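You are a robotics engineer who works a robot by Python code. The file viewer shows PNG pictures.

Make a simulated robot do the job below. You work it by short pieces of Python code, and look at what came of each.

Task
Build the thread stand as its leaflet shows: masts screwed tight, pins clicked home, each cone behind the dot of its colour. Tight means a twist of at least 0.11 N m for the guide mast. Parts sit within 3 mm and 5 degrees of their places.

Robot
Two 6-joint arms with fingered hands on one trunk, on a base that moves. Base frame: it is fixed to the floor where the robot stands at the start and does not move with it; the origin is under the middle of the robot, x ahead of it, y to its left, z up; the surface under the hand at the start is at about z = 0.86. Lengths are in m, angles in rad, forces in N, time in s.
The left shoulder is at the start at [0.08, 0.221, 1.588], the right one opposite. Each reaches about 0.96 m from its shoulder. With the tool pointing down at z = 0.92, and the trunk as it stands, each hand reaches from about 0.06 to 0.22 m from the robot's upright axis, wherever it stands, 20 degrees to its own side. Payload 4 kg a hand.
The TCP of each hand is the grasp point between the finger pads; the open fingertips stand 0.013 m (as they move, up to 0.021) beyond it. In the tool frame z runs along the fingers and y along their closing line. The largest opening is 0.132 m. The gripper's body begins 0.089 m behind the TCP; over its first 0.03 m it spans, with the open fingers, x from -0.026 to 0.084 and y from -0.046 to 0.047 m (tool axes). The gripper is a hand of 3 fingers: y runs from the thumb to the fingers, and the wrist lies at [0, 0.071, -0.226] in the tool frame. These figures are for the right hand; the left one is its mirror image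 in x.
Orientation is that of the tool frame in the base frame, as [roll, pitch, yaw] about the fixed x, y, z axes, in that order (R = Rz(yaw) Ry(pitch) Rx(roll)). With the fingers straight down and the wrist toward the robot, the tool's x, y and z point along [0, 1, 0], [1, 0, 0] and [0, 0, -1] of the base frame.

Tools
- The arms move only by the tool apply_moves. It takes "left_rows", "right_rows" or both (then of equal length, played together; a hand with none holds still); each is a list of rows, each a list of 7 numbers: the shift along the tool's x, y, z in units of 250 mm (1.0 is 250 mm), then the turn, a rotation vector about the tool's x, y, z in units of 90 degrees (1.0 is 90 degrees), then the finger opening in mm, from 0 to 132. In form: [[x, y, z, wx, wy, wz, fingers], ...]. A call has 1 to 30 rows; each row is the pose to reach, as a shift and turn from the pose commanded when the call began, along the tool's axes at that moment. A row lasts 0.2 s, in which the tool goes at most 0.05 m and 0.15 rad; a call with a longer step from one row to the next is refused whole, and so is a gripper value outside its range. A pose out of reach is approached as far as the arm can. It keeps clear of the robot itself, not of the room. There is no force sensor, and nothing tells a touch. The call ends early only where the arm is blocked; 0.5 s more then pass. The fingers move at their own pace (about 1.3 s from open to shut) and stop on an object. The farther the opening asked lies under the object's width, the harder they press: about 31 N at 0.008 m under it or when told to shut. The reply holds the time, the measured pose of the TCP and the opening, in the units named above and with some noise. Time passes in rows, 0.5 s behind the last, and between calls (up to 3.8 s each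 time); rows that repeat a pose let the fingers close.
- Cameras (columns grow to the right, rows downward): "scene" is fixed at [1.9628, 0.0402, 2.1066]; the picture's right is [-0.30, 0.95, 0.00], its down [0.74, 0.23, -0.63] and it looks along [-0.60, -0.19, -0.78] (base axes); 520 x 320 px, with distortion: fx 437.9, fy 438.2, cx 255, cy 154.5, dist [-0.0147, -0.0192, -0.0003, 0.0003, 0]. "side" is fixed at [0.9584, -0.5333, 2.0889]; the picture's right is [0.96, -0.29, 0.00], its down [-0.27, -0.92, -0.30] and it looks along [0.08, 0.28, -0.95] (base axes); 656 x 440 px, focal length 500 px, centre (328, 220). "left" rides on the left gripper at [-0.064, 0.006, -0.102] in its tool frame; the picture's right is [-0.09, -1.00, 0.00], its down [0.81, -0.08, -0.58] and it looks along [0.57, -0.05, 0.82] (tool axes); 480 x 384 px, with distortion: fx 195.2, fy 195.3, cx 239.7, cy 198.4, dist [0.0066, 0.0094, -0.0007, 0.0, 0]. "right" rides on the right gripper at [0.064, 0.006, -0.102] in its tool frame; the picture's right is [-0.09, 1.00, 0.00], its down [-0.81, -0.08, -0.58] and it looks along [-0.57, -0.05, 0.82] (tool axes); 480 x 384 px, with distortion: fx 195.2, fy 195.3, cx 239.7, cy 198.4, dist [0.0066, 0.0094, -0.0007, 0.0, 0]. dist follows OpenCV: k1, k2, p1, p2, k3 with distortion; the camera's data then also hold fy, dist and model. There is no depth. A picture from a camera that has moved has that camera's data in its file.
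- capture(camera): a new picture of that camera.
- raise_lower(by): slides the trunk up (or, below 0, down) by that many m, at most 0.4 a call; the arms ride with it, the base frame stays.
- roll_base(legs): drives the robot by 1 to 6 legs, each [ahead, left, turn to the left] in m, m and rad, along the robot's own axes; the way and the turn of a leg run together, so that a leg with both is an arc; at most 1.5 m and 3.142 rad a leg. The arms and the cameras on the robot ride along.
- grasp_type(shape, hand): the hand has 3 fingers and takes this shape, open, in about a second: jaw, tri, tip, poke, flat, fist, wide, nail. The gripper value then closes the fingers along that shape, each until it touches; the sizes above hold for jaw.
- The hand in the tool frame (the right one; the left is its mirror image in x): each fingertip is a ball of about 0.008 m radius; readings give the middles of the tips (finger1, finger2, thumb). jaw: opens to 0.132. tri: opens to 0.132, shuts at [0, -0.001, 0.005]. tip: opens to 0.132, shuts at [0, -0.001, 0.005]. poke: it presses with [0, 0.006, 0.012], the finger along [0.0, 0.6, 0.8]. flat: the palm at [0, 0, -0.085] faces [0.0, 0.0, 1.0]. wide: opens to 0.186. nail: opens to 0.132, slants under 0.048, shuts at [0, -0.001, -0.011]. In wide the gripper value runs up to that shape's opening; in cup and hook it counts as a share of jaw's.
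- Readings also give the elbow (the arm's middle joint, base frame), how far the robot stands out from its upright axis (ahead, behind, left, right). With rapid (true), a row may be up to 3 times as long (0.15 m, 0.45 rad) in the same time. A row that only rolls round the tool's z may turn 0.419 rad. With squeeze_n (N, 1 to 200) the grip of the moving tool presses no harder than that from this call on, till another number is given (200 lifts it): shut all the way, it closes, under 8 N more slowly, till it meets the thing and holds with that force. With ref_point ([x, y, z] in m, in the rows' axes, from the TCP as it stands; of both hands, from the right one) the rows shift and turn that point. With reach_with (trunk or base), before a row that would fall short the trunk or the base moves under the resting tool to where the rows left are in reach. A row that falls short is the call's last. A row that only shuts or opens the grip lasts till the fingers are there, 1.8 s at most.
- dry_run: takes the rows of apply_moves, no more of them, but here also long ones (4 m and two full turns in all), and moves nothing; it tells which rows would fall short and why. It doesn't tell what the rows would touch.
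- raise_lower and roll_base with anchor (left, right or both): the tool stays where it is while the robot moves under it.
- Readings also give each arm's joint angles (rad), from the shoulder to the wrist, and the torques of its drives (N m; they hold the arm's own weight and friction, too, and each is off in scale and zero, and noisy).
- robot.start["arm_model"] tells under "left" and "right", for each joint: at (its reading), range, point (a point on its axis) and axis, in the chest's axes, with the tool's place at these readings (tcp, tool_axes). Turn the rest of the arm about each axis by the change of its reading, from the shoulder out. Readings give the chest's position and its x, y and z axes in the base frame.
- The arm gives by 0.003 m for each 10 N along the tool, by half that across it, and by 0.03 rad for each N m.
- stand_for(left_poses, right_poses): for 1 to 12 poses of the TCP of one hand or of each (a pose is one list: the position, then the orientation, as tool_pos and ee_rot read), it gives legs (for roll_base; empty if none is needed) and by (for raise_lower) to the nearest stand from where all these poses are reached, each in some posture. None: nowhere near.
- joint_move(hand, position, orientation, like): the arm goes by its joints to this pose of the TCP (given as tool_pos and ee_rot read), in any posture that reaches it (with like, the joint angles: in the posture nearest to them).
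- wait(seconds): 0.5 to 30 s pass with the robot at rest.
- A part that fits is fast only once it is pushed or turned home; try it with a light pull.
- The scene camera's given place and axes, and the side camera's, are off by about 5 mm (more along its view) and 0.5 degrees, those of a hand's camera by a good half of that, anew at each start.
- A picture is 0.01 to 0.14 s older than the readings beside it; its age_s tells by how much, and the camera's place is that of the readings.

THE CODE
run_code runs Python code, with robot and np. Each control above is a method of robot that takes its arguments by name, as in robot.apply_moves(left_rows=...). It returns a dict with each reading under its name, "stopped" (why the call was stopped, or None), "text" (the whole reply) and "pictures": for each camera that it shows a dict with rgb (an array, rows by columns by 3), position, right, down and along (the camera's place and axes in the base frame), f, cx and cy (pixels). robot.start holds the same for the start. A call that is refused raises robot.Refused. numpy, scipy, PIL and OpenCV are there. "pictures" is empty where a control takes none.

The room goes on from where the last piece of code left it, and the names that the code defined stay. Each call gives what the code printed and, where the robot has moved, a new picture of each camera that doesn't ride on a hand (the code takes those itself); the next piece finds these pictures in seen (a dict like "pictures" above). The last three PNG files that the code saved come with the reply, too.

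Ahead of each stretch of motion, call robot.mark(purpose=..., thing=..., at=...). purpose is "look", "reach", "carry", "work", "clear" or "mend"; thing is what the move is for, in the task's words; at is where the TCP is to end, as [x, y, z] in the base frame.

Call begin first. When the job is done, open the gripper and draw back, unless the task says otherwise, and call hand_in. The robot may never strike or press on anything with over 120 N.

Request:
begin()

```text
The code runs in /workdir/runs/start0.
clock: 0.0
left_tool_pos: [0.6102, 0.3008, 0.9857]
left_ee_rot: [-3.138, 0.0, 1.571]
left_grip_width: 0.1317
left_shape: jaw
left_fingertips: [[-0.012, 0.0737, 0.0058], [0.0115, 0.074, 0.006], [-0.0002, -0.0745, 0.0038]]
left_joint angles: [0.133, 0.738, 0.0, 0.579, -0.094, -2.009, -0.143]
left_joint torques: [1.76, 21.23, -0.21, 5.42, -0.28, -0.36, -0.09]
left_elbow: [0.3579, 0.2565, 1.3383]
right_tool_pos: [0.6067, -0.3105, 0.9866]
right_ee_rot: [-3.141, 0.001, 1.57]
right_grip_width: 0.1321
right_shape: jaw
right_fingertips: [[0.012, 0.0744, 0.0046], [-0.0118, 0.0741, 0.0056], [0.0001, -0.0754, 0.0039]]
right_joint angles: [0.15, 0.717, 0.0, 0.621, -0.106, -2.025, -0.162]
right_joint torques: [-0.56, 20.25, 0.12, 4.63, -0.21, -0.64, -0.11]
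right_elbow: [0.3511, -0.2609, 1.3328]
trunk travel left (down, up): [-0.84, 0.0]
robot x, y, heading: [-0.0031, 0.0011, 0.0]
stands out: [0.74, 0.29, 0.345, 0.355]
chest position: [0.0047, -0.0011, 1.5879]
chest axes: [[1.0, 0.0, -0.0037], [0.0, 1.0, 0.0], [0.0037, 0.0, 1.0]]
at 0 s; pictures: scene, side
```

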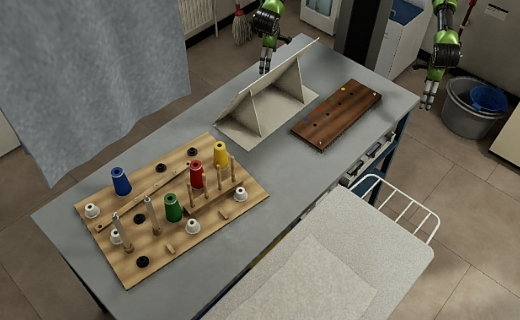

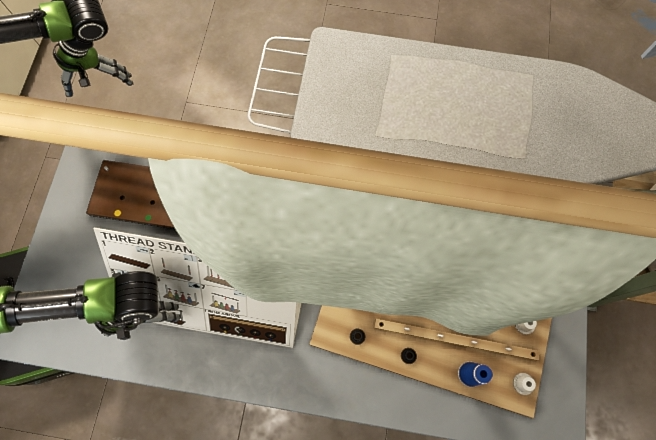

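```python
from PIL import Image
import cv2, json, os
print(os.getcwd())
print(robot.start.keys())
print(robot.start['arm_model'])
P={}
for c in ['scene','side','left','right']:
    r=robot.capture(camera=c)
    P[c]=r['pictures'][c]
    print(c,{k:v for k,v in P[c].items() if k!='rgb'})
def save(p,name,s=2,box=None):
    im=Image.fromarray(np.asarray(p['rgb'] if isinstance(p,dict) else p).astype(np.uint8))
    if box: im=im.crop(box)
    im=im.resize((int(im.width*s),int(im.height*s)),Image.BICUBIC)
    im.save(name)
save(P['scene'],'scene.png',3)
save(P['left'],'left.png',2)
save(P['right'],'right.png',2)
save(P['side'],'/tmp/side.png',2)
print(r['text'])
```

```text
/workdir/runs/start0
dict_keys(['stopped', 'text', 'clock', 'left_tool_pos', 'left_ee_rot', 'left_grip_width', 'left_shape', 'left_fingertips', 'left_joint angles', 'left_joint torques', 'left_elbow', 'right_tool_pos', 'right_ee_rot', 'right_grip_width', 'right_shape', 'right_fingertips', 'right_joint angles', 'right_joint torques', 'right_elbow', 'trunk travel left (down, up)', 'robot x, y, heading', 'stands out', 'chest position', 'chest axes', 'pictures', 'arm_model'])
{'left': {'at': [0.13334, 0.73915, 0.0, 0.58032, -0.09425, -2.00922, -0.14259], 'range': [[-1.8675, 1.8675], [-1.15192, 2.16421], [0.0, 0.0], [0.03491, 2.56563], [-2.86234, 2.86234], [-2.00713, 2.00713], [-3.00197, 3.00197]], 'point': [[0.0738, 0.2209, 0.104], [0.0742, 0.2209, 0.0004], [0.1496, 0.231, -0.0825], [0.3533, 0.2582, -0.2501], [0.4492, 0.271, -0.3138], [0.6727, 0.301, -0.3708], [0.628, 0.301, -0.4247]], 'axis': [[-0.0037, 0.0, 1.0], [0.133, -0.9911, 0.0005], [0.0, 0.0, 0.0], [0.133, -0.9911, 0.0005], [-0.9609, -0.1288, 0.2452], [0.1096, -0.9898, -0.0907], [0.6382, 0.0001, 0.7699]], 'slides': [False, False, False, False, False,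 False, False], 'tcp': [0.6033, 0.301, -0.5968], 'tool_axes': [[-0.0002, 1.0, 0.0], [1.0, 0.0002, 0.006], [0.006, 0.0, -1.0]]}, 'right': {'at': [0.15027, 0.7175, 0.0, 0.62046, -0.10681, -2.02476, -0.16266], 'range': [[-1.8675, 1.8675], [-1.15192, 2.16421], [0.0, 0.0], [0.03491, 2.56563], [-2.86234, 2.86234], [-2.00713, 2.00713], [-3.00197, 3.00197]], 'point': [[0.0738, -0.2208, 0.104], [0.0742, -0.2208, 0.0004], [0.1476, -0.2319, -0.0841], [0.3472, -0.262, -0.2562], [0.444, -0.2766, -0.318], [0.668, -0.3104, -0.3708], [0.6234, -0.3105, -0.4248]], 'axis': [[0.0037, 0.0, -1.0], [-0.1496, -0.9887, -0.0005], [0.0, 0.0, 0.0], [-0.1496, -0.9887, -0.0005], [0.9629, -0.1456, -0.2272], [-0.1248, -0.9868, 0.1033], [-0.6372, 0.0, -0.7707]], 'slides': [False, False, False, False, False, False, False], 'tcp': [0.5989, -0.3105, -0.5969], 'tool_axes': [[0.0, 1.0, -0.0001], [1.0, 0.0, 0.0073], [0.0073, -0.0001, -1.0]]}}
scene {'position': array([1.9628, 0.0402, 2.1066]), 'right': array([-0.2985,  0.9544,  0.    ]), 'down': array([ 0.7408,  0.2316, -0.6306]), 'along': array([-0.6018, -0.1882, -0.7761]), 'f': 437.9, 'cx': 255.0, 'cy': 154.5, 'fy': 438.2, 'dist': array([-0.0147, -0.0192, -0.0003,  0.0003,  0.    ]), 'model': 'radial', 'age_s': 0.087}
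side {'position': array([ 0.9584, -0.5333,  2.0889]), 'right': array([ 0.9581, -0.2863,  0.    ]), 'down': array([-0.2734, -0.9151, -0.2965]), 'along': array([ 0.0849,  0.2841, -0.955 ]), 'f': 500.2, 'cx': 328.0, 'cy': 220.0, 'age_s': 0.114}
left {'position': array([0.6157, 0.237 , 1.0872]), 'right': array([-0.9957, -0.0929,  0.0032]), 'down': array([-0.0742,  0.815 ,  0.5747]), 'along': array([-0.056 ,  0.572 , -0.8184]), 'f': 195.2, 'cx': 239.7, 'cy': 198.4, 'fy': 195.3, 'dist': array([ 0.0066,  0.0094, -0.0007,  0.    ,  0.    ]), 'model': 'radial', 'age_s': 0.046}
right {'position': array([ 0.612 , -0.2451,  1.0882]), 'right': array([ 9.957e-01, -9.250e-02, -5.000e-04]), 'down': array([-0.0754, -0.8144,  0.5753]), 'along': array([-0.0537, -0.5729, -0.818 ]), 'f': 195.2, 'cx': 239.7, 'cy': 198.4, 'fy': 195.3, 'dist': array([ 0.0066,  0.0094, -0.0007,  0.    ,  0.    ]), 'model': 'radial', 'age_s': 0.035}
taken
at 0 s; pictures: left.png, right.png, side.png
```

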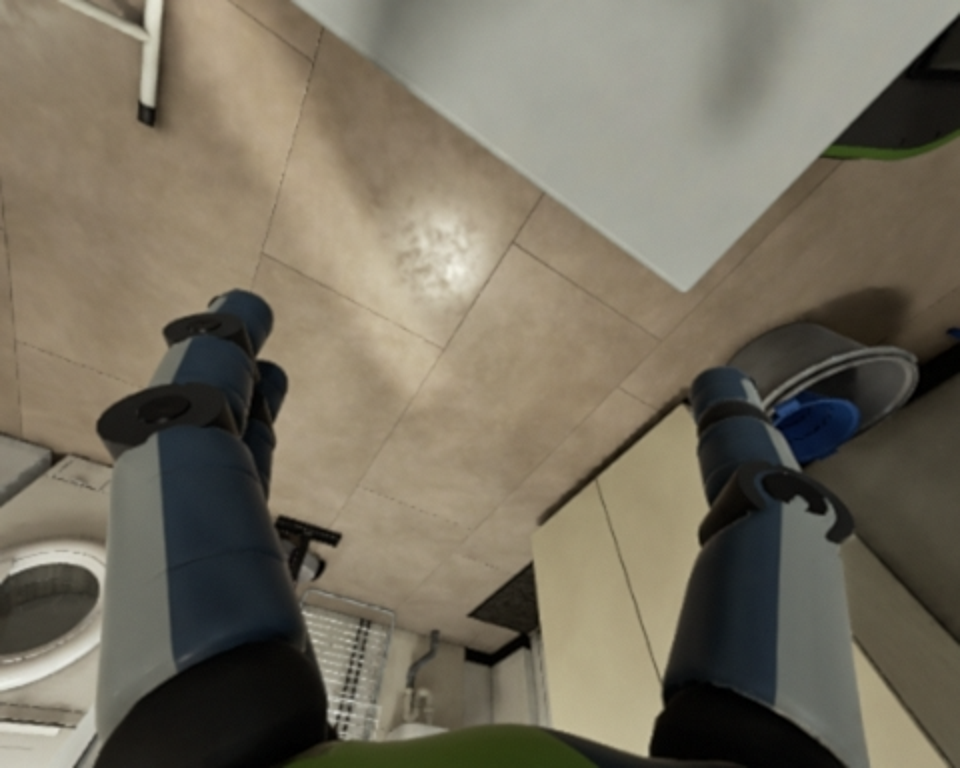

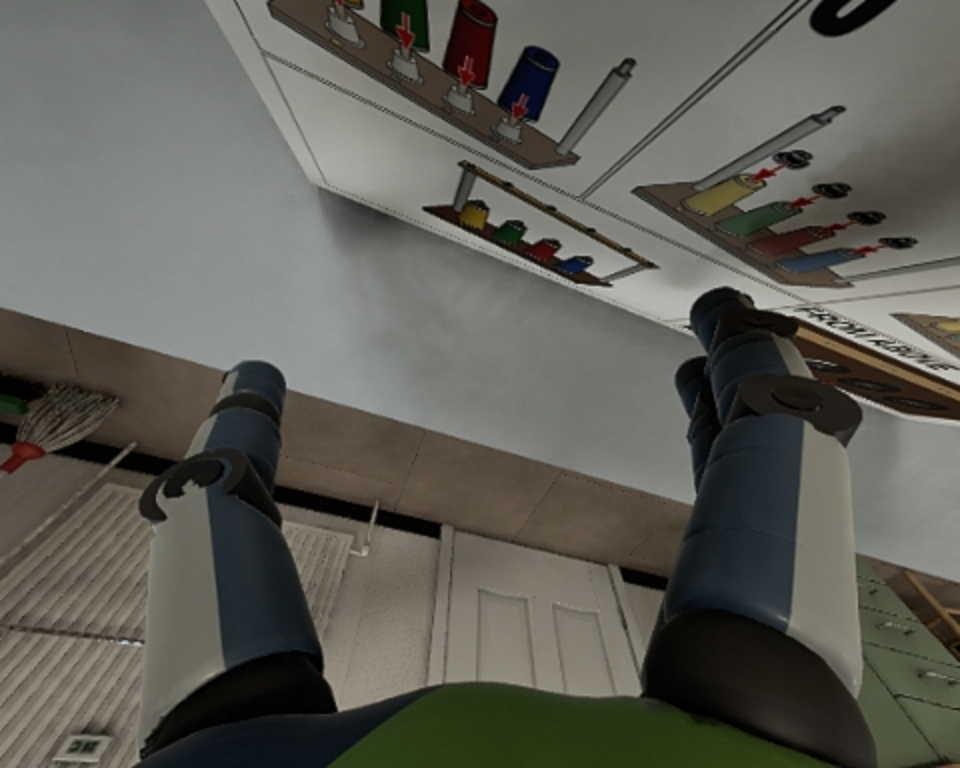

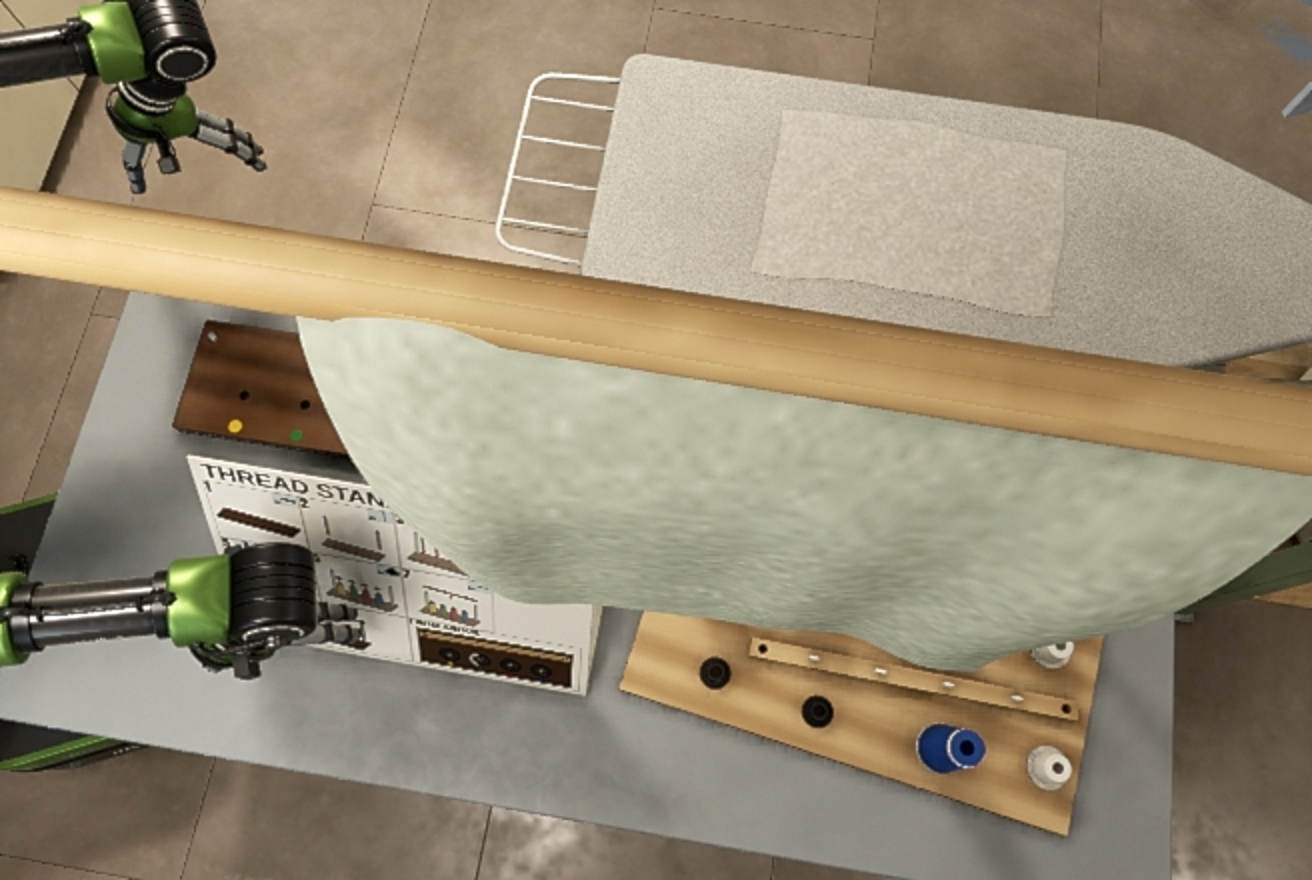

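View /workdir/runs/start0/scene.png

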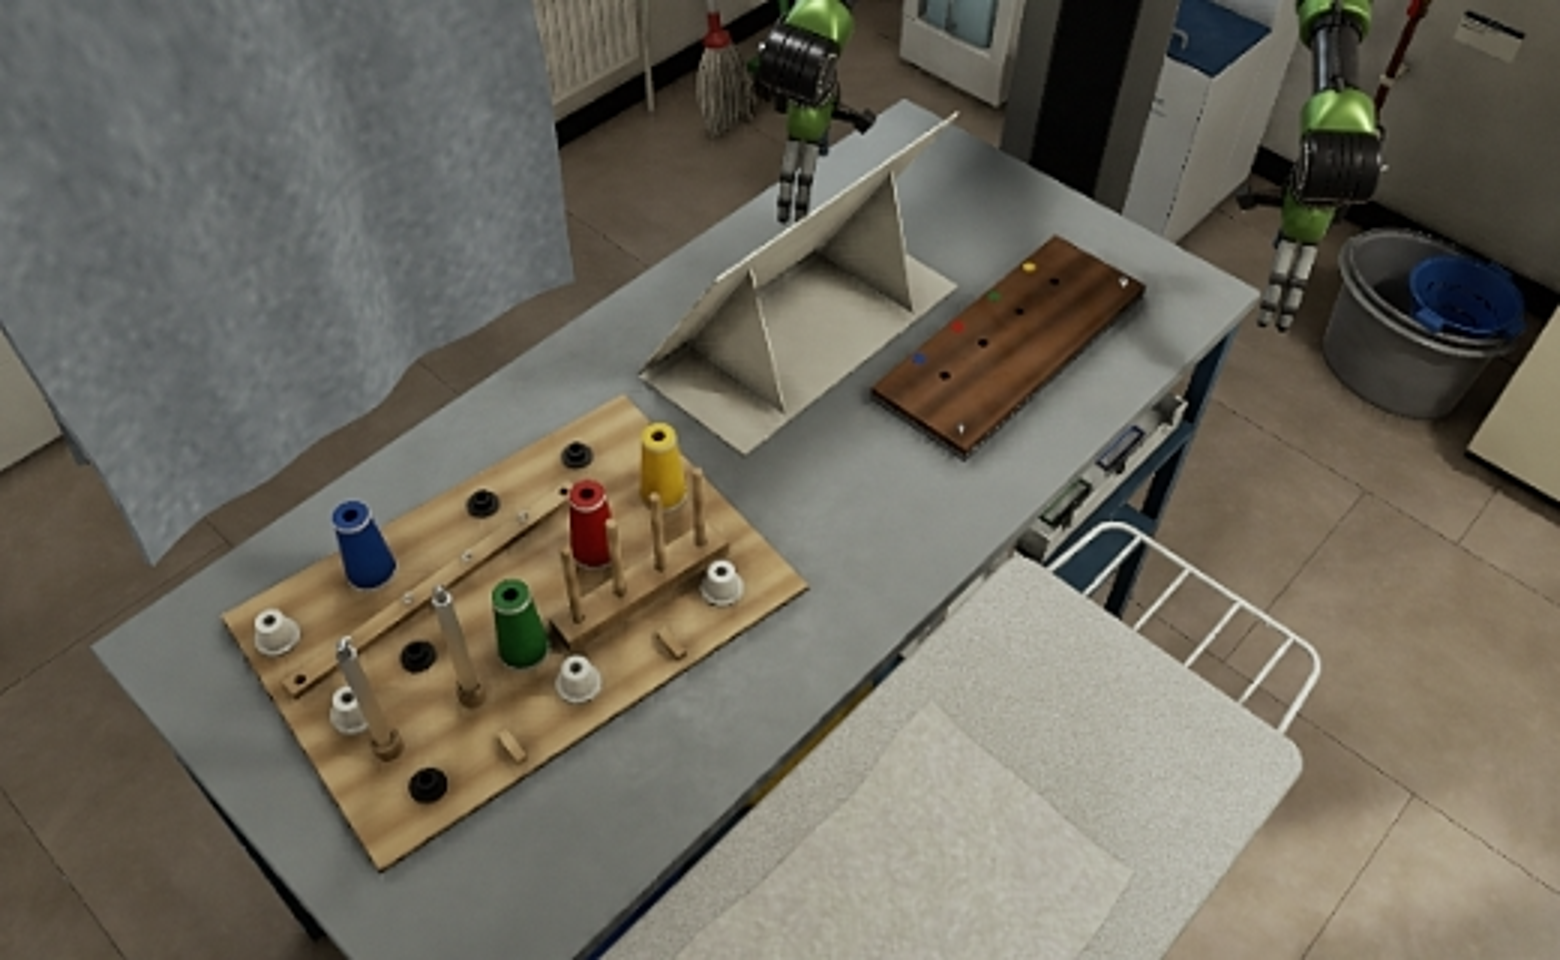

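```python
def K_of(p):
    return np.array([[p['f'],0,p['cx']],[0,p.get('fy',p['f']),p['cy']],[0,0,1.]]), np.array(p.get('dist',np.zeros(5)),float)
def Rc(p): return np.array([p['right'],p['down'],p['along']],float).T
def ray(p,u,v):
    K,d=K_of(p)
    n=cv2.undistortPoints(np.array([[[u,v]]],float),K,d)[0,0]
    r=Rc(p)@np.array([n[0],n[1],1.]); return r/np.linalg.norm(r)
def bp(p,u,v,z):
    r=ray(p,u,v); o=np.array(p['position']); return o+r*(z-o[2])/r[2]
def proj(p,X):
    K,d=K_of(p); X=np.atleast_2d(np.array(X,float))
    Xc=(X-np.array(p['position']))@Rc(p)
    uv,_=cv2.projectPoints(Xc,np.zeros(3),np.zeros(3),K,d)
    return uv[:,0,:].squeeze()
def tri(obs):
    A=np.zeros((3,3));b=np.zeros(3)
    for p,u,v in obs:
        r=ray(p,u,v);o=np.array(p['position']);M=np.eye(3)-np.outer(r,r);A+=M;b+=M@o
    X=np.linalg.solve(A,b)
    return X,[np.round(proj(p,X)-[u,v],1) for p,u,v in obs]
np.set_printoptions(precision=4,suppress=True,linewidth=160)
S=P['scene'];D=P['side']
def s3(u,v): return ((u+.5)/3-.5,(v+.5)/3-.5)
def s2(u,v): return ((u+.5)/2-.5,(v+.5)/2-.5)
for n,(u,v) in dict(t1=(905,100),t2=(1259,294),t3=(92,648),tr1=(624,396),tr2=(808,585),tr3=(381,868),tr4=(222,616),b1=(1057,236),b2=(1145,285),b3=(963,452),b4=(872,388),l1=(641,376),l2=(746,452),l3=(957,287)).items():
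    print(n,bp(S,*s3(u,v),0.86))
for n,a,b in [('ydot',(1029,267),(235,426)),('gdot',(994,296),(296,435)),('h1',(1054,281),(244,395)),('stud',(1124,282),(212,337)),('bluetop',(351,515),(967,748)),('tr4',(222,616),(1068,833)),('tr1',(624,396),(621,689)),('leaftop',(957,113),(187,456)),('leafbot',(641,376),(585,694)),('cap',(576,450),(716,672)),('barhole',(300,680),(1066,708)),('barhole2',(564,491),(762,649))]:
    print(n,tri([(S,*s3(*a)),(D,*s2(*b))]))
for u,v in [(0,718),(1171,880),(1171,620),(130,295),(40,545)]: print(bp(D,*s2(u,v),0.86))
save(D,'leaf.png',6,(85,215,310,355))
save(S,'tray.png',7,(65,120,280,300))
```

```text
t1 [ 0.2226 -0.2738  0.86  ]
t2 [0.5075 0.2929 0.86  ]
t3 [ 1.4675 -0.8946  0.86  ]
tr1 [ 0.9428 -0.4688  0.86  ]
tr2 [ 1.1504 -0.1638  0.86  ]
tr3 [ 1.5957 -0.4706  0.86  ]
tr4 [ 1.3873 -0.7793  0.86  ]
b1 [0.4721 0.0086 0.86  ]
b2 [0.5366 0.1411 0.86  ]
b3 [ 0.9048 -0.0363  0.86  ]
b4 [ 0.8349 -0.17    0.86  ]
l1 [ 0.9037 -0.4604  0.86  ]
l2 [ 0.9846 -0.2915  0.86  ]
l3 [ 0.6181 -0.1054  0.86  ]
ydot (array([ 0.5638, -0.0107,  0.8812]), [array([ 1.9, -1.1]), array([2.6, 2.4])])
gdot (array([ 0.6359, -0.0452,  0.8821]), [array([ 2. , -1.1]), array([2.7, 2.5])])
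h1 (array([0.5822, 0.0269, 0.8821]), [array([ 2. , -1.1]), array([2.7, 2.5])])
stud (array([0.5561, 0.1179, 0.8829]), [array([ 2. , -1.2]), array([2.6, 2.5])])
bluetop (array([ 1.2815, -0.6328,  0.9731]), [array([ 2.9, -0.1]), array([3.6, 2.9])])
tr4 (array([ 1.388 , -0.7621,  0.8693]), [array([ 3.5, -0. ]), array([4.3, 3.4])])
tr1 (array([ 0.9421, -0.4604,  0.8646]), [array([ 2. , -0.4]), array([2.4, 2.3])])
leaftop (array([ 0.5929, -0.1347,  1.1263]), [array([ 1.8, -1.1]), array([2.8, 2.5])])
leafbot (array([ 0.8995, -0.4536,  0.8605]), [array([ 2. , -0.5]), array([2.5, 2.4])])
cap (array([ 1.0557, -0.4758,  0.8818]), [array([ 2.4, -0.4]), array([2.8, 2.6])])
barhole (array([ 1.4372, -0.6332,  0.8787]), [array([ 3.4, -0.2]), array([4., 3.])])
barhole2 (array([ 1.1165, -0.466 ,  0.8791]), [array([ 2.6, -0.4]), array([2.9, 2.6])])
[ 0.2242 -0.2749  0.86  ]
[ 1.4765 -0.8336  0.86  ]
[ 1.6027 -0.5666  0.86  ]
[0.4469 0.232  0.86  ]
[ 0.2927 -0.0784  0.86  ]
at 0 s; pictures: leaf.png, tray.png
```

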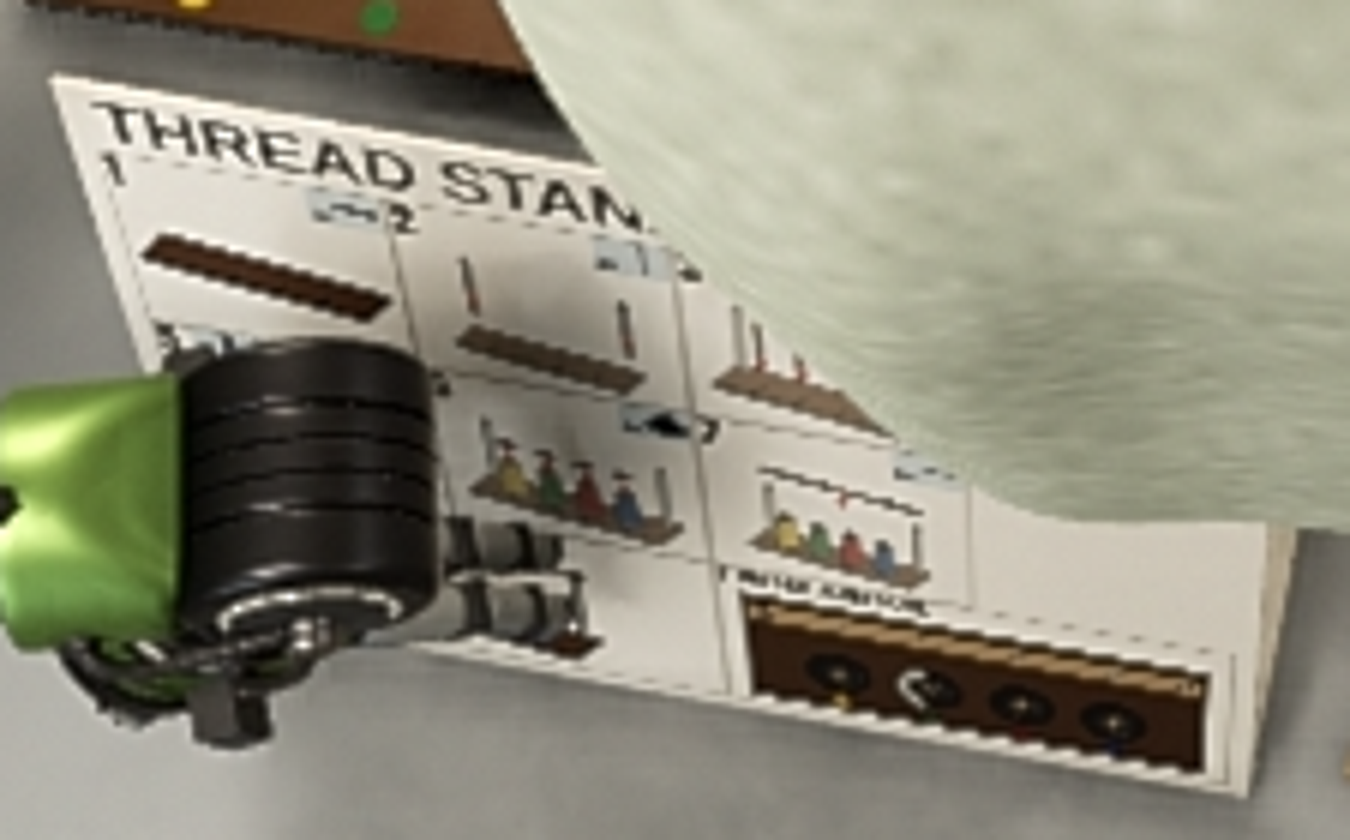

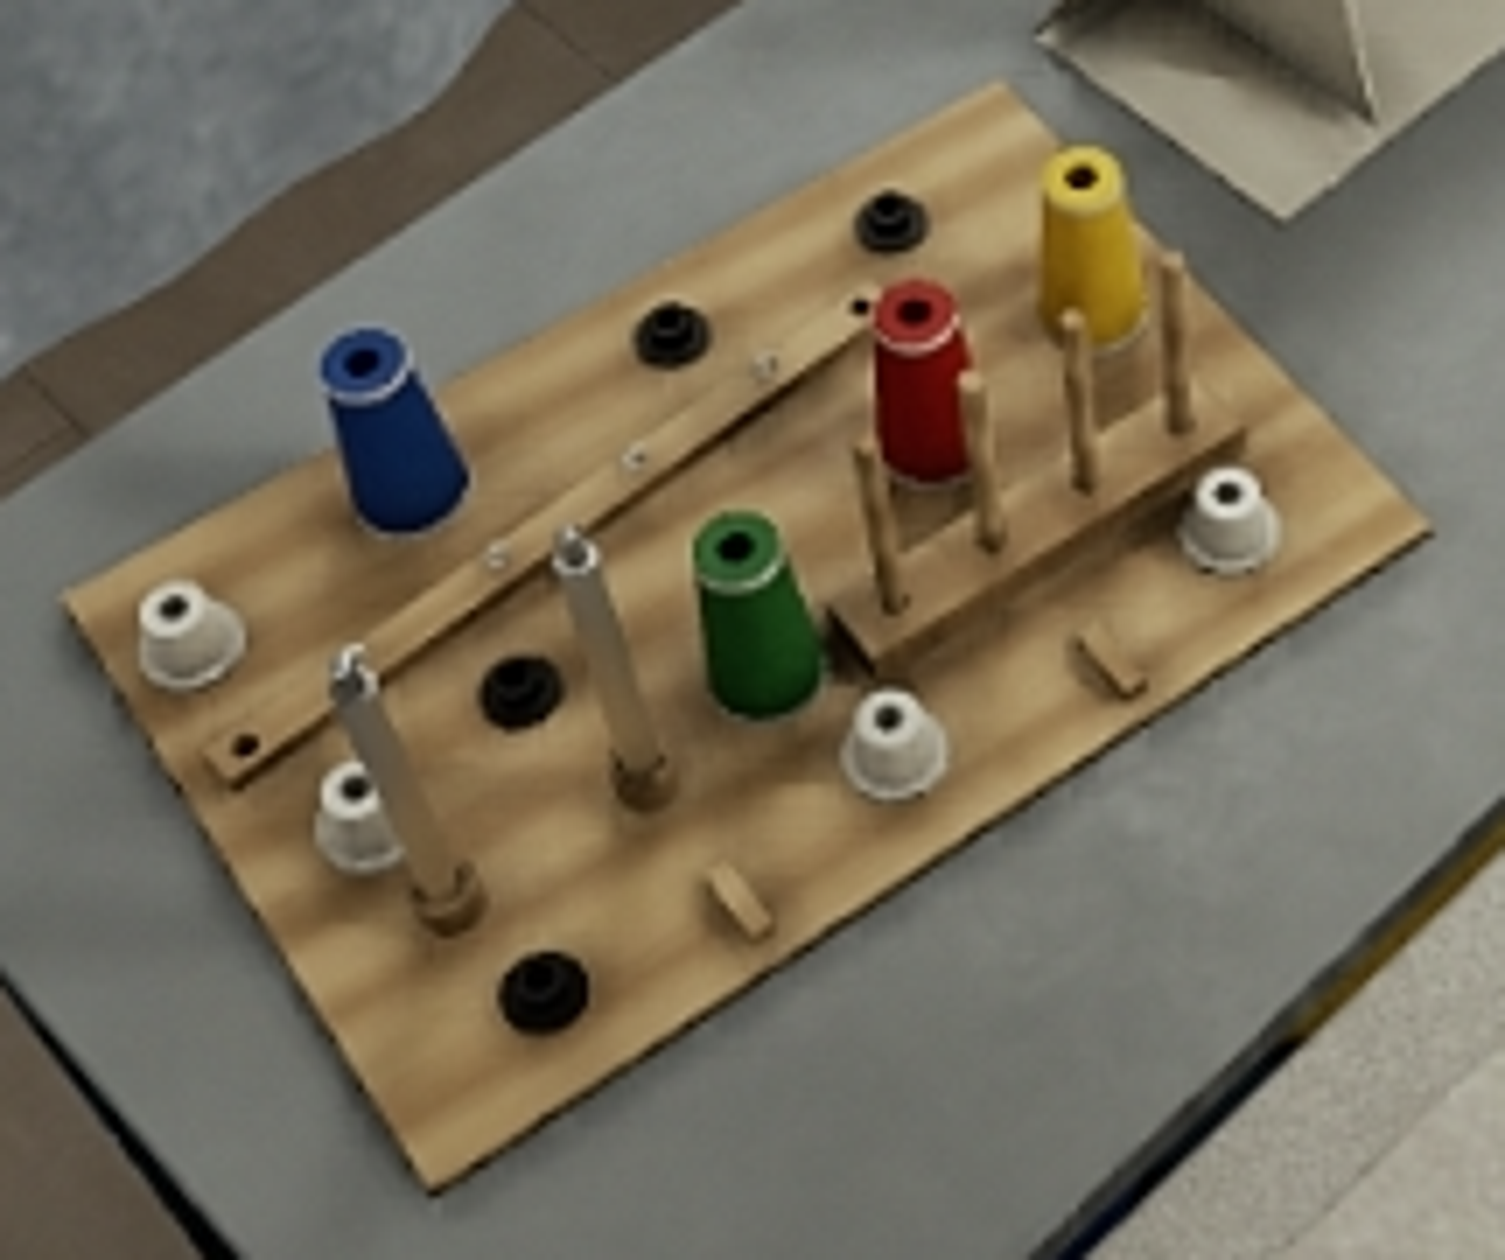

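```python
import time
def avg(cam,n=6):
    acc=None;ps=[]
    for i in range(n):
        p=robot.capture(camera=cam)['pictures'][cam]; ps.append(p)
    q=dict(ps[0]); q['rgb']=np.mean([p['rgb'].astype(float) for p in ps],0)
    for k in ['position','right','down','along']: q[k]=np.mean([p[k] for p in ps],0)
    q['sd']=np.std([p['position'] for p in ps],0)
    return q
t=time.time()
S=avg('scene',8);D=avg('side',8);R0=avg('right',8);L0=avg('left',4)
print(time.time()-t,R0['sd'])
TH=np.arctan2(-0.6208,1.2449); TO=np.array([0.2226,-0.2738,0])
TU=np.array([np.cos(TH),np.sin(TH),0]);TV=np.array([-np.sin(TH),np.cos(TH),0]);TZ=np.array([0,0,1.])
RT=np.array([TU,TV,TZ]).T
def toT(X): return (np.array(X)-TO)@RT
def frT(X): return np.array(X)@RT.T+TO
print('TH',TH,'robot',toT([0,0,0]))
for n,(u,v) in dict(wall1=(560,150),wall2=(770,30),mop=(725,130),fridge1=(902,58),fridge2=(1000,108),cab=(0,470),cab2=(60,437),bucket=(1420,400)).items(): print(n,toT(bp(S,*s3(u,v),0)))
for n,(u,v) in dict(wall1=(0,375),wall2=(280,490),door1=(445,528),door2=(610,567),wall3=(665,577),green=(860,555),green2=(958,580),mop=(70,410)).items(): print('R',n,toT(bp(R0,*s2(u,v),0)))
for a in [(574,282),(155,565),(420,360),(290,450)]:
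    for b in [(530,600),(950,670),(1180,615),(300,320),(400,520)]:
        X,e=tri([(S,*s3(*a)),(D,*s2(*b))]); print(a,b,toT(X),e)
for n,a,b in [('iron1',(1020,555),(580,275)),('iron2',(1300,750),(630,57)),('rack',(1120,525),(503,243)),('rack2',(1318,660),(538,77))]:
    X,e=tri([(S,*s3(*a)),(D,*s2(*b))]); print(n,toT(X),e)
save(D,'leaf.png',6,(85,215,310,355))
save(R0,'right.png',3)
```

```text
20.541069984436035 [0. 0. 0.]
TH -0.46258672082425895 robot [-0.3214  0.1457  0.    ]
wall1 [-0.1997 -1.2308  0.    ]
wall2 [-0.9662 -1.218   0.    ]
mop [-0.5522 -0.9839  0.    ]
fridge1 [-1.1205 -0.8604  0.    ]
fridge2 [-1.1258 -0.5252  0.    ]
cab [ 1.2959 -1.2641  0.    ]
cab2 [ 1.1647 -1.2569  0.    ]
bucket [-0.9258  0.7665  0.    ]
R wall1 [-0.8471 -0.9892  0.    ]
R wall2 [ 0.0189 -1.2408  0.    ]
R door1 [ 0.7242 -1.2342  0.    ]
R door2 [ 1.5719 -1.2303  0.    ]
R wall3 [ 1.8737 -1.2049  0.    ]
R green [ 2.5822 -0.7117  0.    ]
R green2 [ 3.1561 -0.6866  0.    ]
R mop [-0.6789 -1.0739  0.    ]
(574, 282) (530, 600) [0.704  0.178  1.1015] [array([22.9, -9.3]), array([34.8, 25.5])]
(574, 282) (950, 670) [0.9392 0.2456 1.2636] [array([-26.6,  -0.8]), array([-32.5, -35.1])]
(574, 282) (1180, 615) [1.031  0.3193 1.3888] [array([-45.6,  -5.8]), array([-59.7, -59.8])]
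(574, 282) (300, 320) [0.6785 0.3107 1.3452] [array([ 54.8, -56.2]), array([141.2,  62.1])]
(574, 282) (400, 520) [0.654  0.2088 1.1609] [array([ 39. , -25.8]), array([74.6, 41. ])]
(155, 565) (530, 600) [0.9843 0.2094 1.2156] [array([ 95.5, -81. ]), array([195.4,  29.3])]
(155, 565) (950, 670) [1.1852 0.1834 1.0443] [array([ 47.4, -10.2]), array([62.8, 32.4])]
(155, 565) (1180, 615) [1.2746 0.2722 1.1778] [array([23. , -1.2]), array([30.2, 16.8])]
(155, 565) (300, 320) [0.9689 0.3491 1.5603] [array([ 110.4, -167.6]), array([385. ,  16.7])]
(155, 565) (400, 520) [0.9631 0.2685 1.3896] [array([ 103.3, -122.9]), array([280.4,  14. ])]
(420, 360) (530, 600) [0.8034 0.1627 1.1172] [array([ 48.5, -26.4]), array([84.5, 42. ])]
(420, 360) (950, 670) [1.0169 0.2081 1.1867] [array([-0.3,  0. ]), array([-0.3, -0.3])]
(420, 360) (1180, 615) [1.1072 0.2904 1.3204] [array([-20.7,  -1.5]), array([-28.2, -22.9])]
(420, 360) (300, 320) [0.7939 0.3059 1.4195] [array([ 73.3, -87.4]), array([217.8,  63.4])]
(420, 360) (400, 520) [0.771  0.2067 1.2267] [array([ 61.6, -51. ]), array([137.4,  48.5])]
(290, 450) (530, 600) [0.8935 0.174  1.1509] [array([ 70.9, -48.3]), array([135. ,  43.3])]
(290, 450) (950, 670) [1.0954 0.189  1.1156] [array([22.6, -2.7]), array([30. , 20.3])]
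(290, 450) (1180, 615) [1.1846 0.2764 1.2532] [array([0.4, 0. ]), array([0.5, 0.4])]
(290, 450) (300, 320) [0.8854 0.32   1.4856] [array([  90.5, -121.8]), array([294.5,  49.6])]
(290, 450) (400, 520) [0.8695 0.2276 1.2973] [array([ 81.5, -80.8]), array([201.9,  40.4])]
iron1 [0.5788 0.6706 0.8754] [array([ 3.1, -1.3]), array([3. , 3.1])]
iron2 [0.5786 1.0265 0.8733] [array([ 2.3, -1. ]), array([1.7, 2.1])]
rack [0.4527 0.7186 0.8493] [array([ 0.7, -0.3]), array([0.7, 0.7])]
rack2 [0.4504 0.9853 0.8511] [array([ 2.5, -1.2]), array([2.1, 2.5])]
at 0 s; pictures: leaf.png, right.png
```

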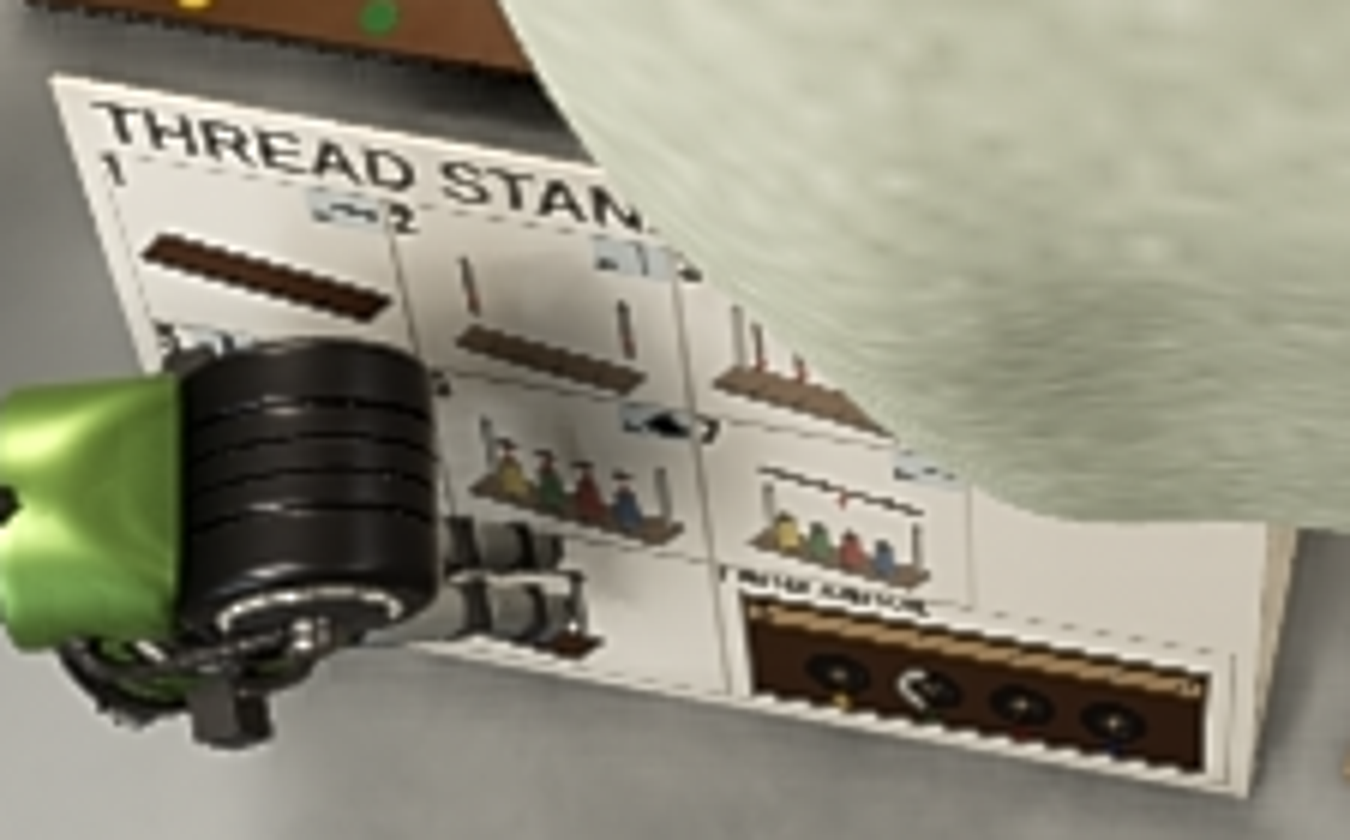

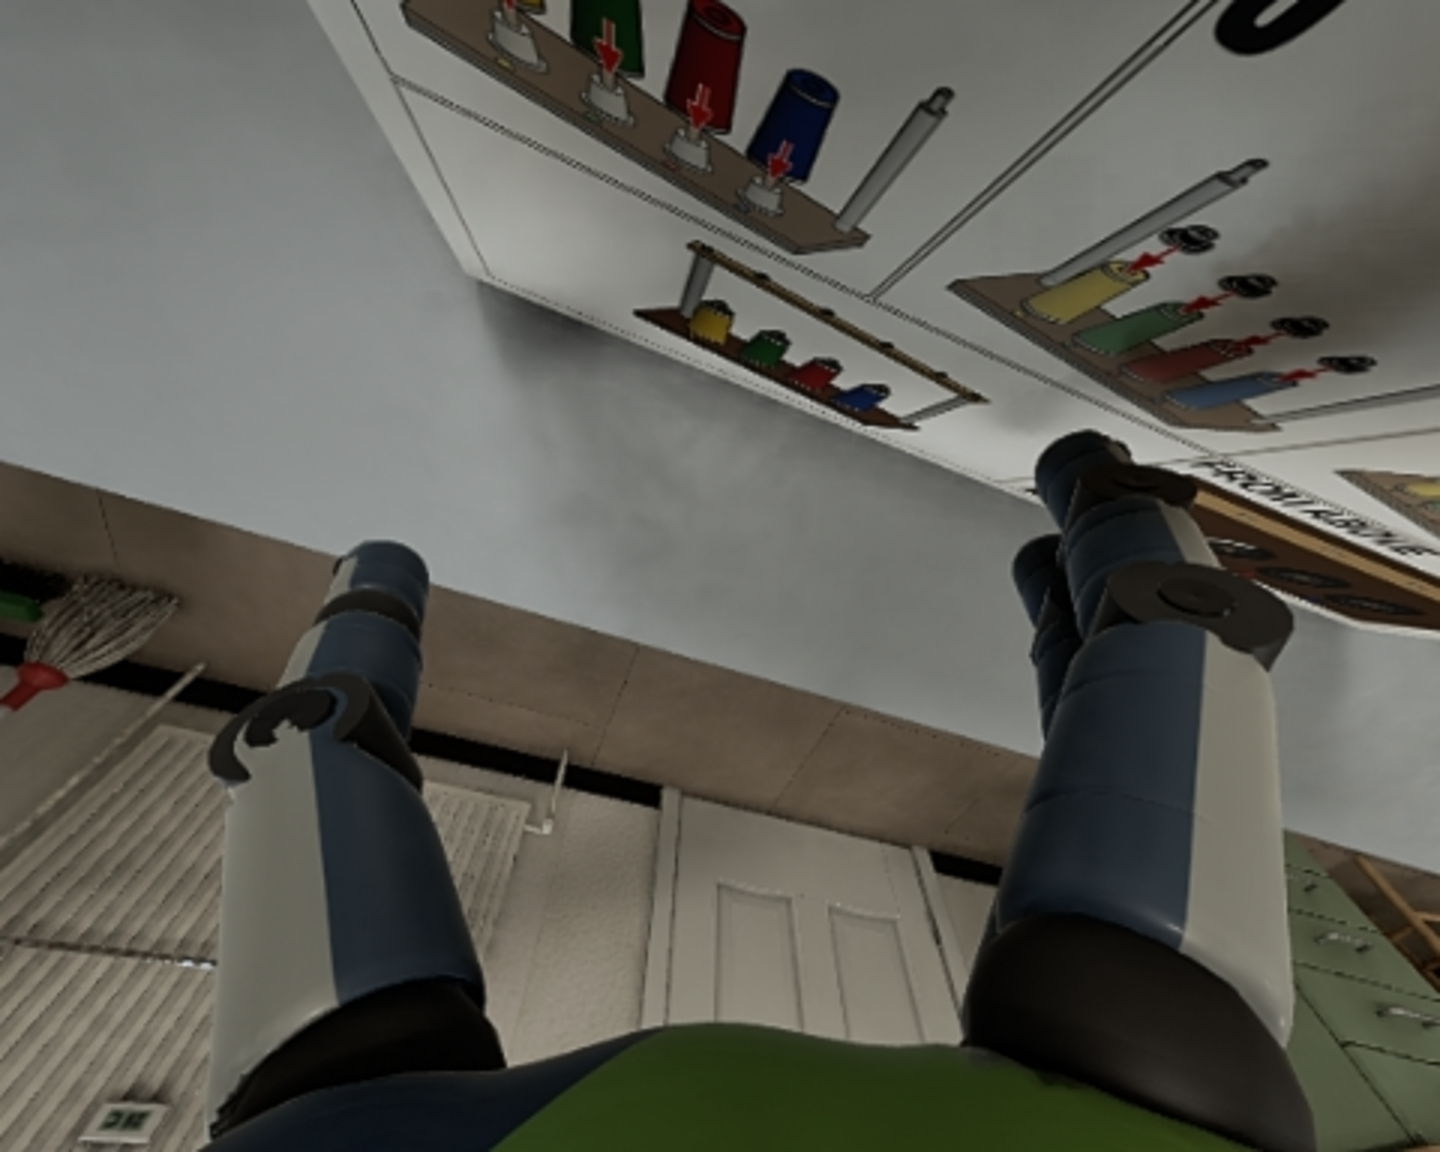

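```python
from scipy.spatial.transform import Rotation as Rot
AM=robot.start['arm_model']
def rotv(a,t):
    a=np.array(a,float);n=np.linalg.norm(a)
    return np.eye(3) if n<1e-9 else Rot.from_rotvec(a/n*t).as_matrix()
def fk_all(h,q):
    m=AM[h];R=np.eye(3);t=np.zeros(3);pts=[];axs=[]
    for i in range(7):
        p=np.array(m['point'][i]);a=np.array(m['axis'][i])
        pts.append(R@p+t);axs.append(R@a)
        Ri=rotv(a,q[i]-m['at'][i]); ti=p-Ri@p
        t=R@ti+t;R=R@Ri
    Rt=np.array(m['tool_axes']).T; U,_,Vt=np.linalg.svd(Rt);Rt=U@Vt
    return R@np.array(m['tcp'])+t,R@Rt,np.array(pts),np.array(axs)
for h in ['left','right']:
    print(fk_all(h,robot.start[h+'_joint angles'])[:2])
    print(fk_all(h,[0]*7))
def s7(u,v): return (65+(u+.5)/7-.5,120+(v+.5)/7-.5)
zt=0.87
for n,(u,v,z) in dict(yel=(1081,176,.973),red=(913,310,.973),grn=(736,546,.973),blu=(362,362,.973),
  w1=(1227,492,.905),w2=(888,717,.905),w3=(354,788,.905),w4=(174,607,.905),
  c1=(890,212,.885),c2=(671,324,.885),c3=(519,680,.885),c4=(543,980,.885),
  m1=(645,785,.875),m2=(450,910,.875),p1=(1180,425,.895),p2=(1085,485,.895),p3=(992,545,.895),p4=(895,605,.895),
  bar1=(861,306,.879),bar2=(245,745,.879),blk1=(1110,660,.88),blk2=(740,900,.88)).items():
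    print(n,toT(bp(S,*s7(u,v),z)))
for n,(u,v) in dict(h1=(1054,281),h2=(1019,311),h3=(983,343),h4=(945,375),s1=(1122,285),s2=(961,433),b1=(1057,236),b2=(1145,285),b3=(963,452),b4=(872,388)).items(): print(n,toT(bp(S,*s3(u,v),0.88)))
for n,(u,v,z) in dict(tr1=(624,396,.868),tr2=(808,585,.868),tr3=(381,868,.868),tr4=(222,616,.868),l1=(641,376,.86),l2=(746,452,.86),l3=(957,287,.86),lt1=(957,113,1.126),lt2=(718,277,1.126)).items(): print(n,toT(bp(S,*s3(u,v),z)))
def height(p,base,uv):
    zs=np.linspace(base[2],base[2]+.4,801);e=[np.linalg.norm(proj(p,[base[0],base[1],z])-uv) for z in zs];i=np.argmin(e);return zs[i],e[i]
print('mast',height(S,bp(S,*s7(645,785),.875),s7(570,532)),height(S,bp(S,*s7(450,910),.875),s7(348,655)))
print('pin',height(S,bp(S,*s7(1180,425),.895),s7(1172,258)),height(S,bp(S,*s7(895,605),.895),s7(865,445)))
for z in [0.15,0.3]:
  print([bp(D,*s2(u,v),z) for u,v in [(0,510),(55,495),(0,770),(60,765),(140,745)]])
```

```text
(array([ 0.6022,  0.3006, -0.5978]), array([[ 0.0004,  1.    ,  0.0038],
       [ 1.    , -0.0004, -0.0008],
       [-0.0008,  0.0038, -1.    ]]))
(array([ 0.1684,  0.2209, -0.9345]), array([[-0.0001,  0.7637,  0.6456],
       [ 1.    ,  0.0001,  0.0001],
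       [ 0.    ,  0.6456, -0.7637]]), array([[ 0.0738,  0.2209,  0.104 ],
       [ 0.0742,  0.2209,  0.0004],
       [ 0.0746,  0.2209, -0.1121],
       [ 0.1136,  0.2209, -0.3744],
       [ 0.0759,  0.2208, -0.484 ],
       [ 0.0768,  0.2209, -0.7166],
       [ 0.077 ,  0.2209, -0.7866]]), array([[-0.0037,  0.    ,  1.    ],
       [ 0.0001, -1.    ,  0.    ],
       [ 0.    ,  0.    ,  0.    ],
       [ 0.0001, -1.    ,  0.    ],
       [-0.0036,  0.    ,  1.    ],
       [ 0.0001, -1.    , -0.    ],
       [-0.0037, -0.0001,  1.    ]]))
(array([ 0.5988, -0.3102, -0.597 ]), array([[ 0.0004,  1.    ,  0.0072],
       [ 1.    , -0.0004,  0.0003],
       [ 0.0003,  0.0072, -1.    ]]))
(array([ 0.1685, -0.2208, -0.9345]), array([[-0.0001,  0.7636,  0.6457],
       [ 1.    ,  0.0001,  0.    ],
       [-0.    ,  0.6457, -0.7636]]), array([[ 0.0738, -0.2208,  0.104 ],
       [ 0.0742, -0.2208,  0.0004],
       [ 0.0746, -0.2208, -0.1121],
       [ 0.1135, -0.2208, -0.3745],
       [ 0.076 , -0.2208, -0.484 ],
       [ 0.0769, -0.2208, -0.7166],
       [ 0.0772, -0.2209, -0.7866]]), array([[ 0.0037,  0.    , -1.    ],
       [ 0.0001, -1.    ,  0.0001],
       [ 0.    ,  0.    ,  0.    ],
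       [ 0.0001, -1.    ,  0.0001],
       [ 0.0037, -0.0001, -1.    ],
       [ 0.0001, -1.    ,  0.    ],
       [ 0.0038,  0.0001, -1.    ]]))
yel [0.8071 0.3015 0.973 ]
red [0.9181 0.3048 0.973 ]
grn [1.0596 0.3481 0.973 ]
blu [1.1154 0.1438 0.973 ]
w1 [0.8572 0.4495 0.905 ]
w2 [1.049  0.4263 0.905 ]
w3 [1.237  0.2833 0.905 ]
w4 [1.2402 0.1444 0.905 ]
c1 [0.8452 0.1893 0.885 ]
c2 [0.9698 0.1653 0.885 ]
c3 [1.1483 0.2784 0.885 ]
c4 [1.2316 0.4071 0.885 ]
m1 [1.1396 0.3579 0.875 ]
m2 [1.2383 0.3453 0.875 ]
p1 [0.8405 0.4001 0.895 ]
p2 [0.8968 0.3926 0.895 ]
p3 [0.9507 0.3859 0.895 ]
p4 [1.0044 0.3782 0.895 ]
bar1 [0.8934 0.2214 0.879 ]
bar2 [1.255  0.2121 0.879 ]
blk1 [0.9498 0.4645 0.88  ]
blk2 [1.1473 0.4362 0.88  ]
h1 [0.1963 0.4266 0.88  ]
h2 [0.2761 0.4274 0.88  ]
h3 [0.3563 0.4294 0.88  ]
h4 [0.4349 0.4296 0.88  ]
s1 [0.1387 0.4977 0.88  ]
s2 [0.497 0.505 0.88 ]
b1 [0.1184 0.3752 0.88  ]
b2 [0.117  0.5202 0.88  ]
b3 [0.5191 0.5257 0.88  ]
b4 [0.5163 0.3772 0.88  ]
tr1 [0.7359 0.1528 0.868 ]
tr2 [0.7853 0.516  0.868 ]
tr3 [1.3173 0.4407 0.868 ]
tr4 [1.2688 0.0738 0.868 ]
l1 [0.6928 0.137  0.86  ]
l2 [0.6898 0.3242 0.86  ]
l3 [0.2788 0.3273 0.86  ]
lt1 [0.2784 0.2889 1.126 ]
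lt2 [0.6897 0.2858 1.126 ]
mast (np.float64(1.0775), np.float64(1.9739156169958452)) (np.float64(1.0825), np.float64(2.8334849273432456))
pin (np.float64(1.0245), np.float64(0.4361706004411614)) (np.float64(1.023), np.float64(0.42069056404622684))
[array([-0.1602,  0.2784,  0.15  ]), array([-0.0519,  0.2781,  0.15  ]), array([-0.2092, -0.2191,  0.15  ]), array([-0.1023, -0.2419,  0.15  ]), array([ 0.0439, -0.2488,  0.15  ])]
[array([-0.0736,  0.2156,  0.3   ]), array([0.0262, 0.2153, 0.3   ]), array([-0.1188, -0.2434,  0.3   ]), array([-0.0202, -0.2645,  0.3   ]), array([ 0.1147, -0.2708,  0.3   ])]
at 0 s; pictures: none, as the robot has not moved
```

```python
H='left'
LIM=np.array(AM[H]['range'])
def rpy2R(r): return Rot.from_euler('xyz',r).as_matrix()
def R2rpy(R): return Rot.from_matrix(R).as_euler('xyz')
def RZ(a): return rotv([0,0,1],a)
def toolR(psi,tilt=0,tx=0):
    # psi: table-frame direction (deg) of tool y; tilt about tool y (deg); result in base frame
    a=np.radians(psi); y=np.array([np.cos(a),np.sin(a),0]); z=np.array([0,0,-1.]); x=np.cross(y,z)
    return RT@np.array([x,y,z]).T@rotv([0,1,0],np.radians(tilt))@rotv([1,0,0],np.radians(tx))
def _rod(a,t):
    K=np.array([[0,-a[2],a[1]],[a[2],0,-a[0]],[-a[1],a[0],0]]);return np.eye(3)+np.sin(t)*K+(1-np.cos(t))*K@K
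_P=np.array(AM[H]['point']);_A=np.array(AM[H]['axis']);_A=_A/np.maximum(np.linalg.norm(_A,axis=1,keepdims=True),1e-9);_q0=np.array(AM[H]['at'])
_U,_,_Vt=np.linalg.svd(np.array(AM[H]['tool_axes']).T);_RT0=_U@_Vt;_tcp=np.array(AM[H]['tcp'])
def fk(q):
    R=np.eye(3);t=np.zeros(3);pts=np.zeros((7,3));axs=np.zeros((7,3))
    for i in range(7):
        pts[i]=R@_P[i]+t;axs[i]=R@_A[i]
        if i==2: continue
        Ri=_rod(_A[i],q[i]-_q0[i]);t=R@(_P[i]-Ri@_P[i])+t;R=R@Ri
    return R@_tcp+t,R@_RT0,pts,axs
JI=[0,1,3,4,5,6]
def ik(p,R,q0,it=60):
    q=np.array(q0,float)
    for _ in range(it):
        pp,RR,pts,axs=fk(q)
        e=np.r_[p-pp,0.3*Rot.from_matrix(R@RR.T).as_rotvec()]
        if np.linalg.norm(e)<2e-5: break
        J=np.r_[np.cross(axs[JI],pp-pts[JI]).T,0.3*axs[JI].T]
        dq=J.T@np.linalg.solve(J@J.T+1e-5*np.eye(6),e)
        m=np.abs(dq).max()
        if m>0.3: dq*=0.3/m
        q[JI]+=dq; q[3]=max(q[3],0.23)
    return q,np.linalg.norm(e)
def chest_for(u,v,head,z):
    R=RZ(TH+np.radians(head)); return frT([u,v,z])+R@np.array([0.006,0,0]),R
def ikw(p,R,ch,q0): return ik(ch[1].T@(p-ch[0]),ch[1].T@R,q0)
def margin(q): return np.minimum(q-LIM[:,0],LIM[:,1]-q)[JI].min()
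q_start=np.array(robot.start['left_joint angles'])
for st in [(0.1,-0.45),(0.2,-0.45),(0.3,-0.45),(0.3,-0.5),(0.4,-0.5)]:
    ch=chest_for(*st,26.5,1.588)
    q,e=ikw(frT([0.484,0.121,1.084]),toolR(0,45),ch,q_start)
    print(st,q,round(e,4),round(margin(q),2))
print(robot.dry_run(left_rows=[[0,0,-0.4,0,0.5,0,132]])['text'])
```

```text
(0.1, -0.45) [-0.1086  0.3615  0.      1.2924 -0.9671 -2.0495 -0.3513] 0.0 -0.04
(0.2, -0.45) [-0.0259  0.1031  0.      1.6441 -1.0189 -2.0317 -0.4891] 0.0 -0.02
(0.3, -0.45) [ 0.1018 -0.1299  0.      1.9004 -1.0323 -1.9364 -0.5819] 0.0 0.07
(0.3, -0.5) [ 0.2191 -0.0525  0.      1.8219 -1.0281 -1.8372 -0.6432] 0.0 0.17
(0.4, -0.5) [ 0.4379 -0.2413  0.      2.0022 -1.0042 -1.6501 -0.7504] 0.0 0.36
left hand would fall short: row 1 (row 1: joint 5 at its end (1 is at the shoulder); short by 0.097 m and 0.768 rad; no clear posture reaches the last pose from here; it does with the base 0.318 m ahead and -0.318 to the left; it does with the tool turned by [0.0, -0.367, -0.367] rad about the base axes; with reach_with the robot looks for a place from which the rows are in reach)
left fingertips at the last pose, as now bent (base frame): [[0.682, 0.296, 1.076], [0.682, 0.313, 1.092], [0.533, 0.304, 1.085]]
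at 0 s; pictures: scene, side
```

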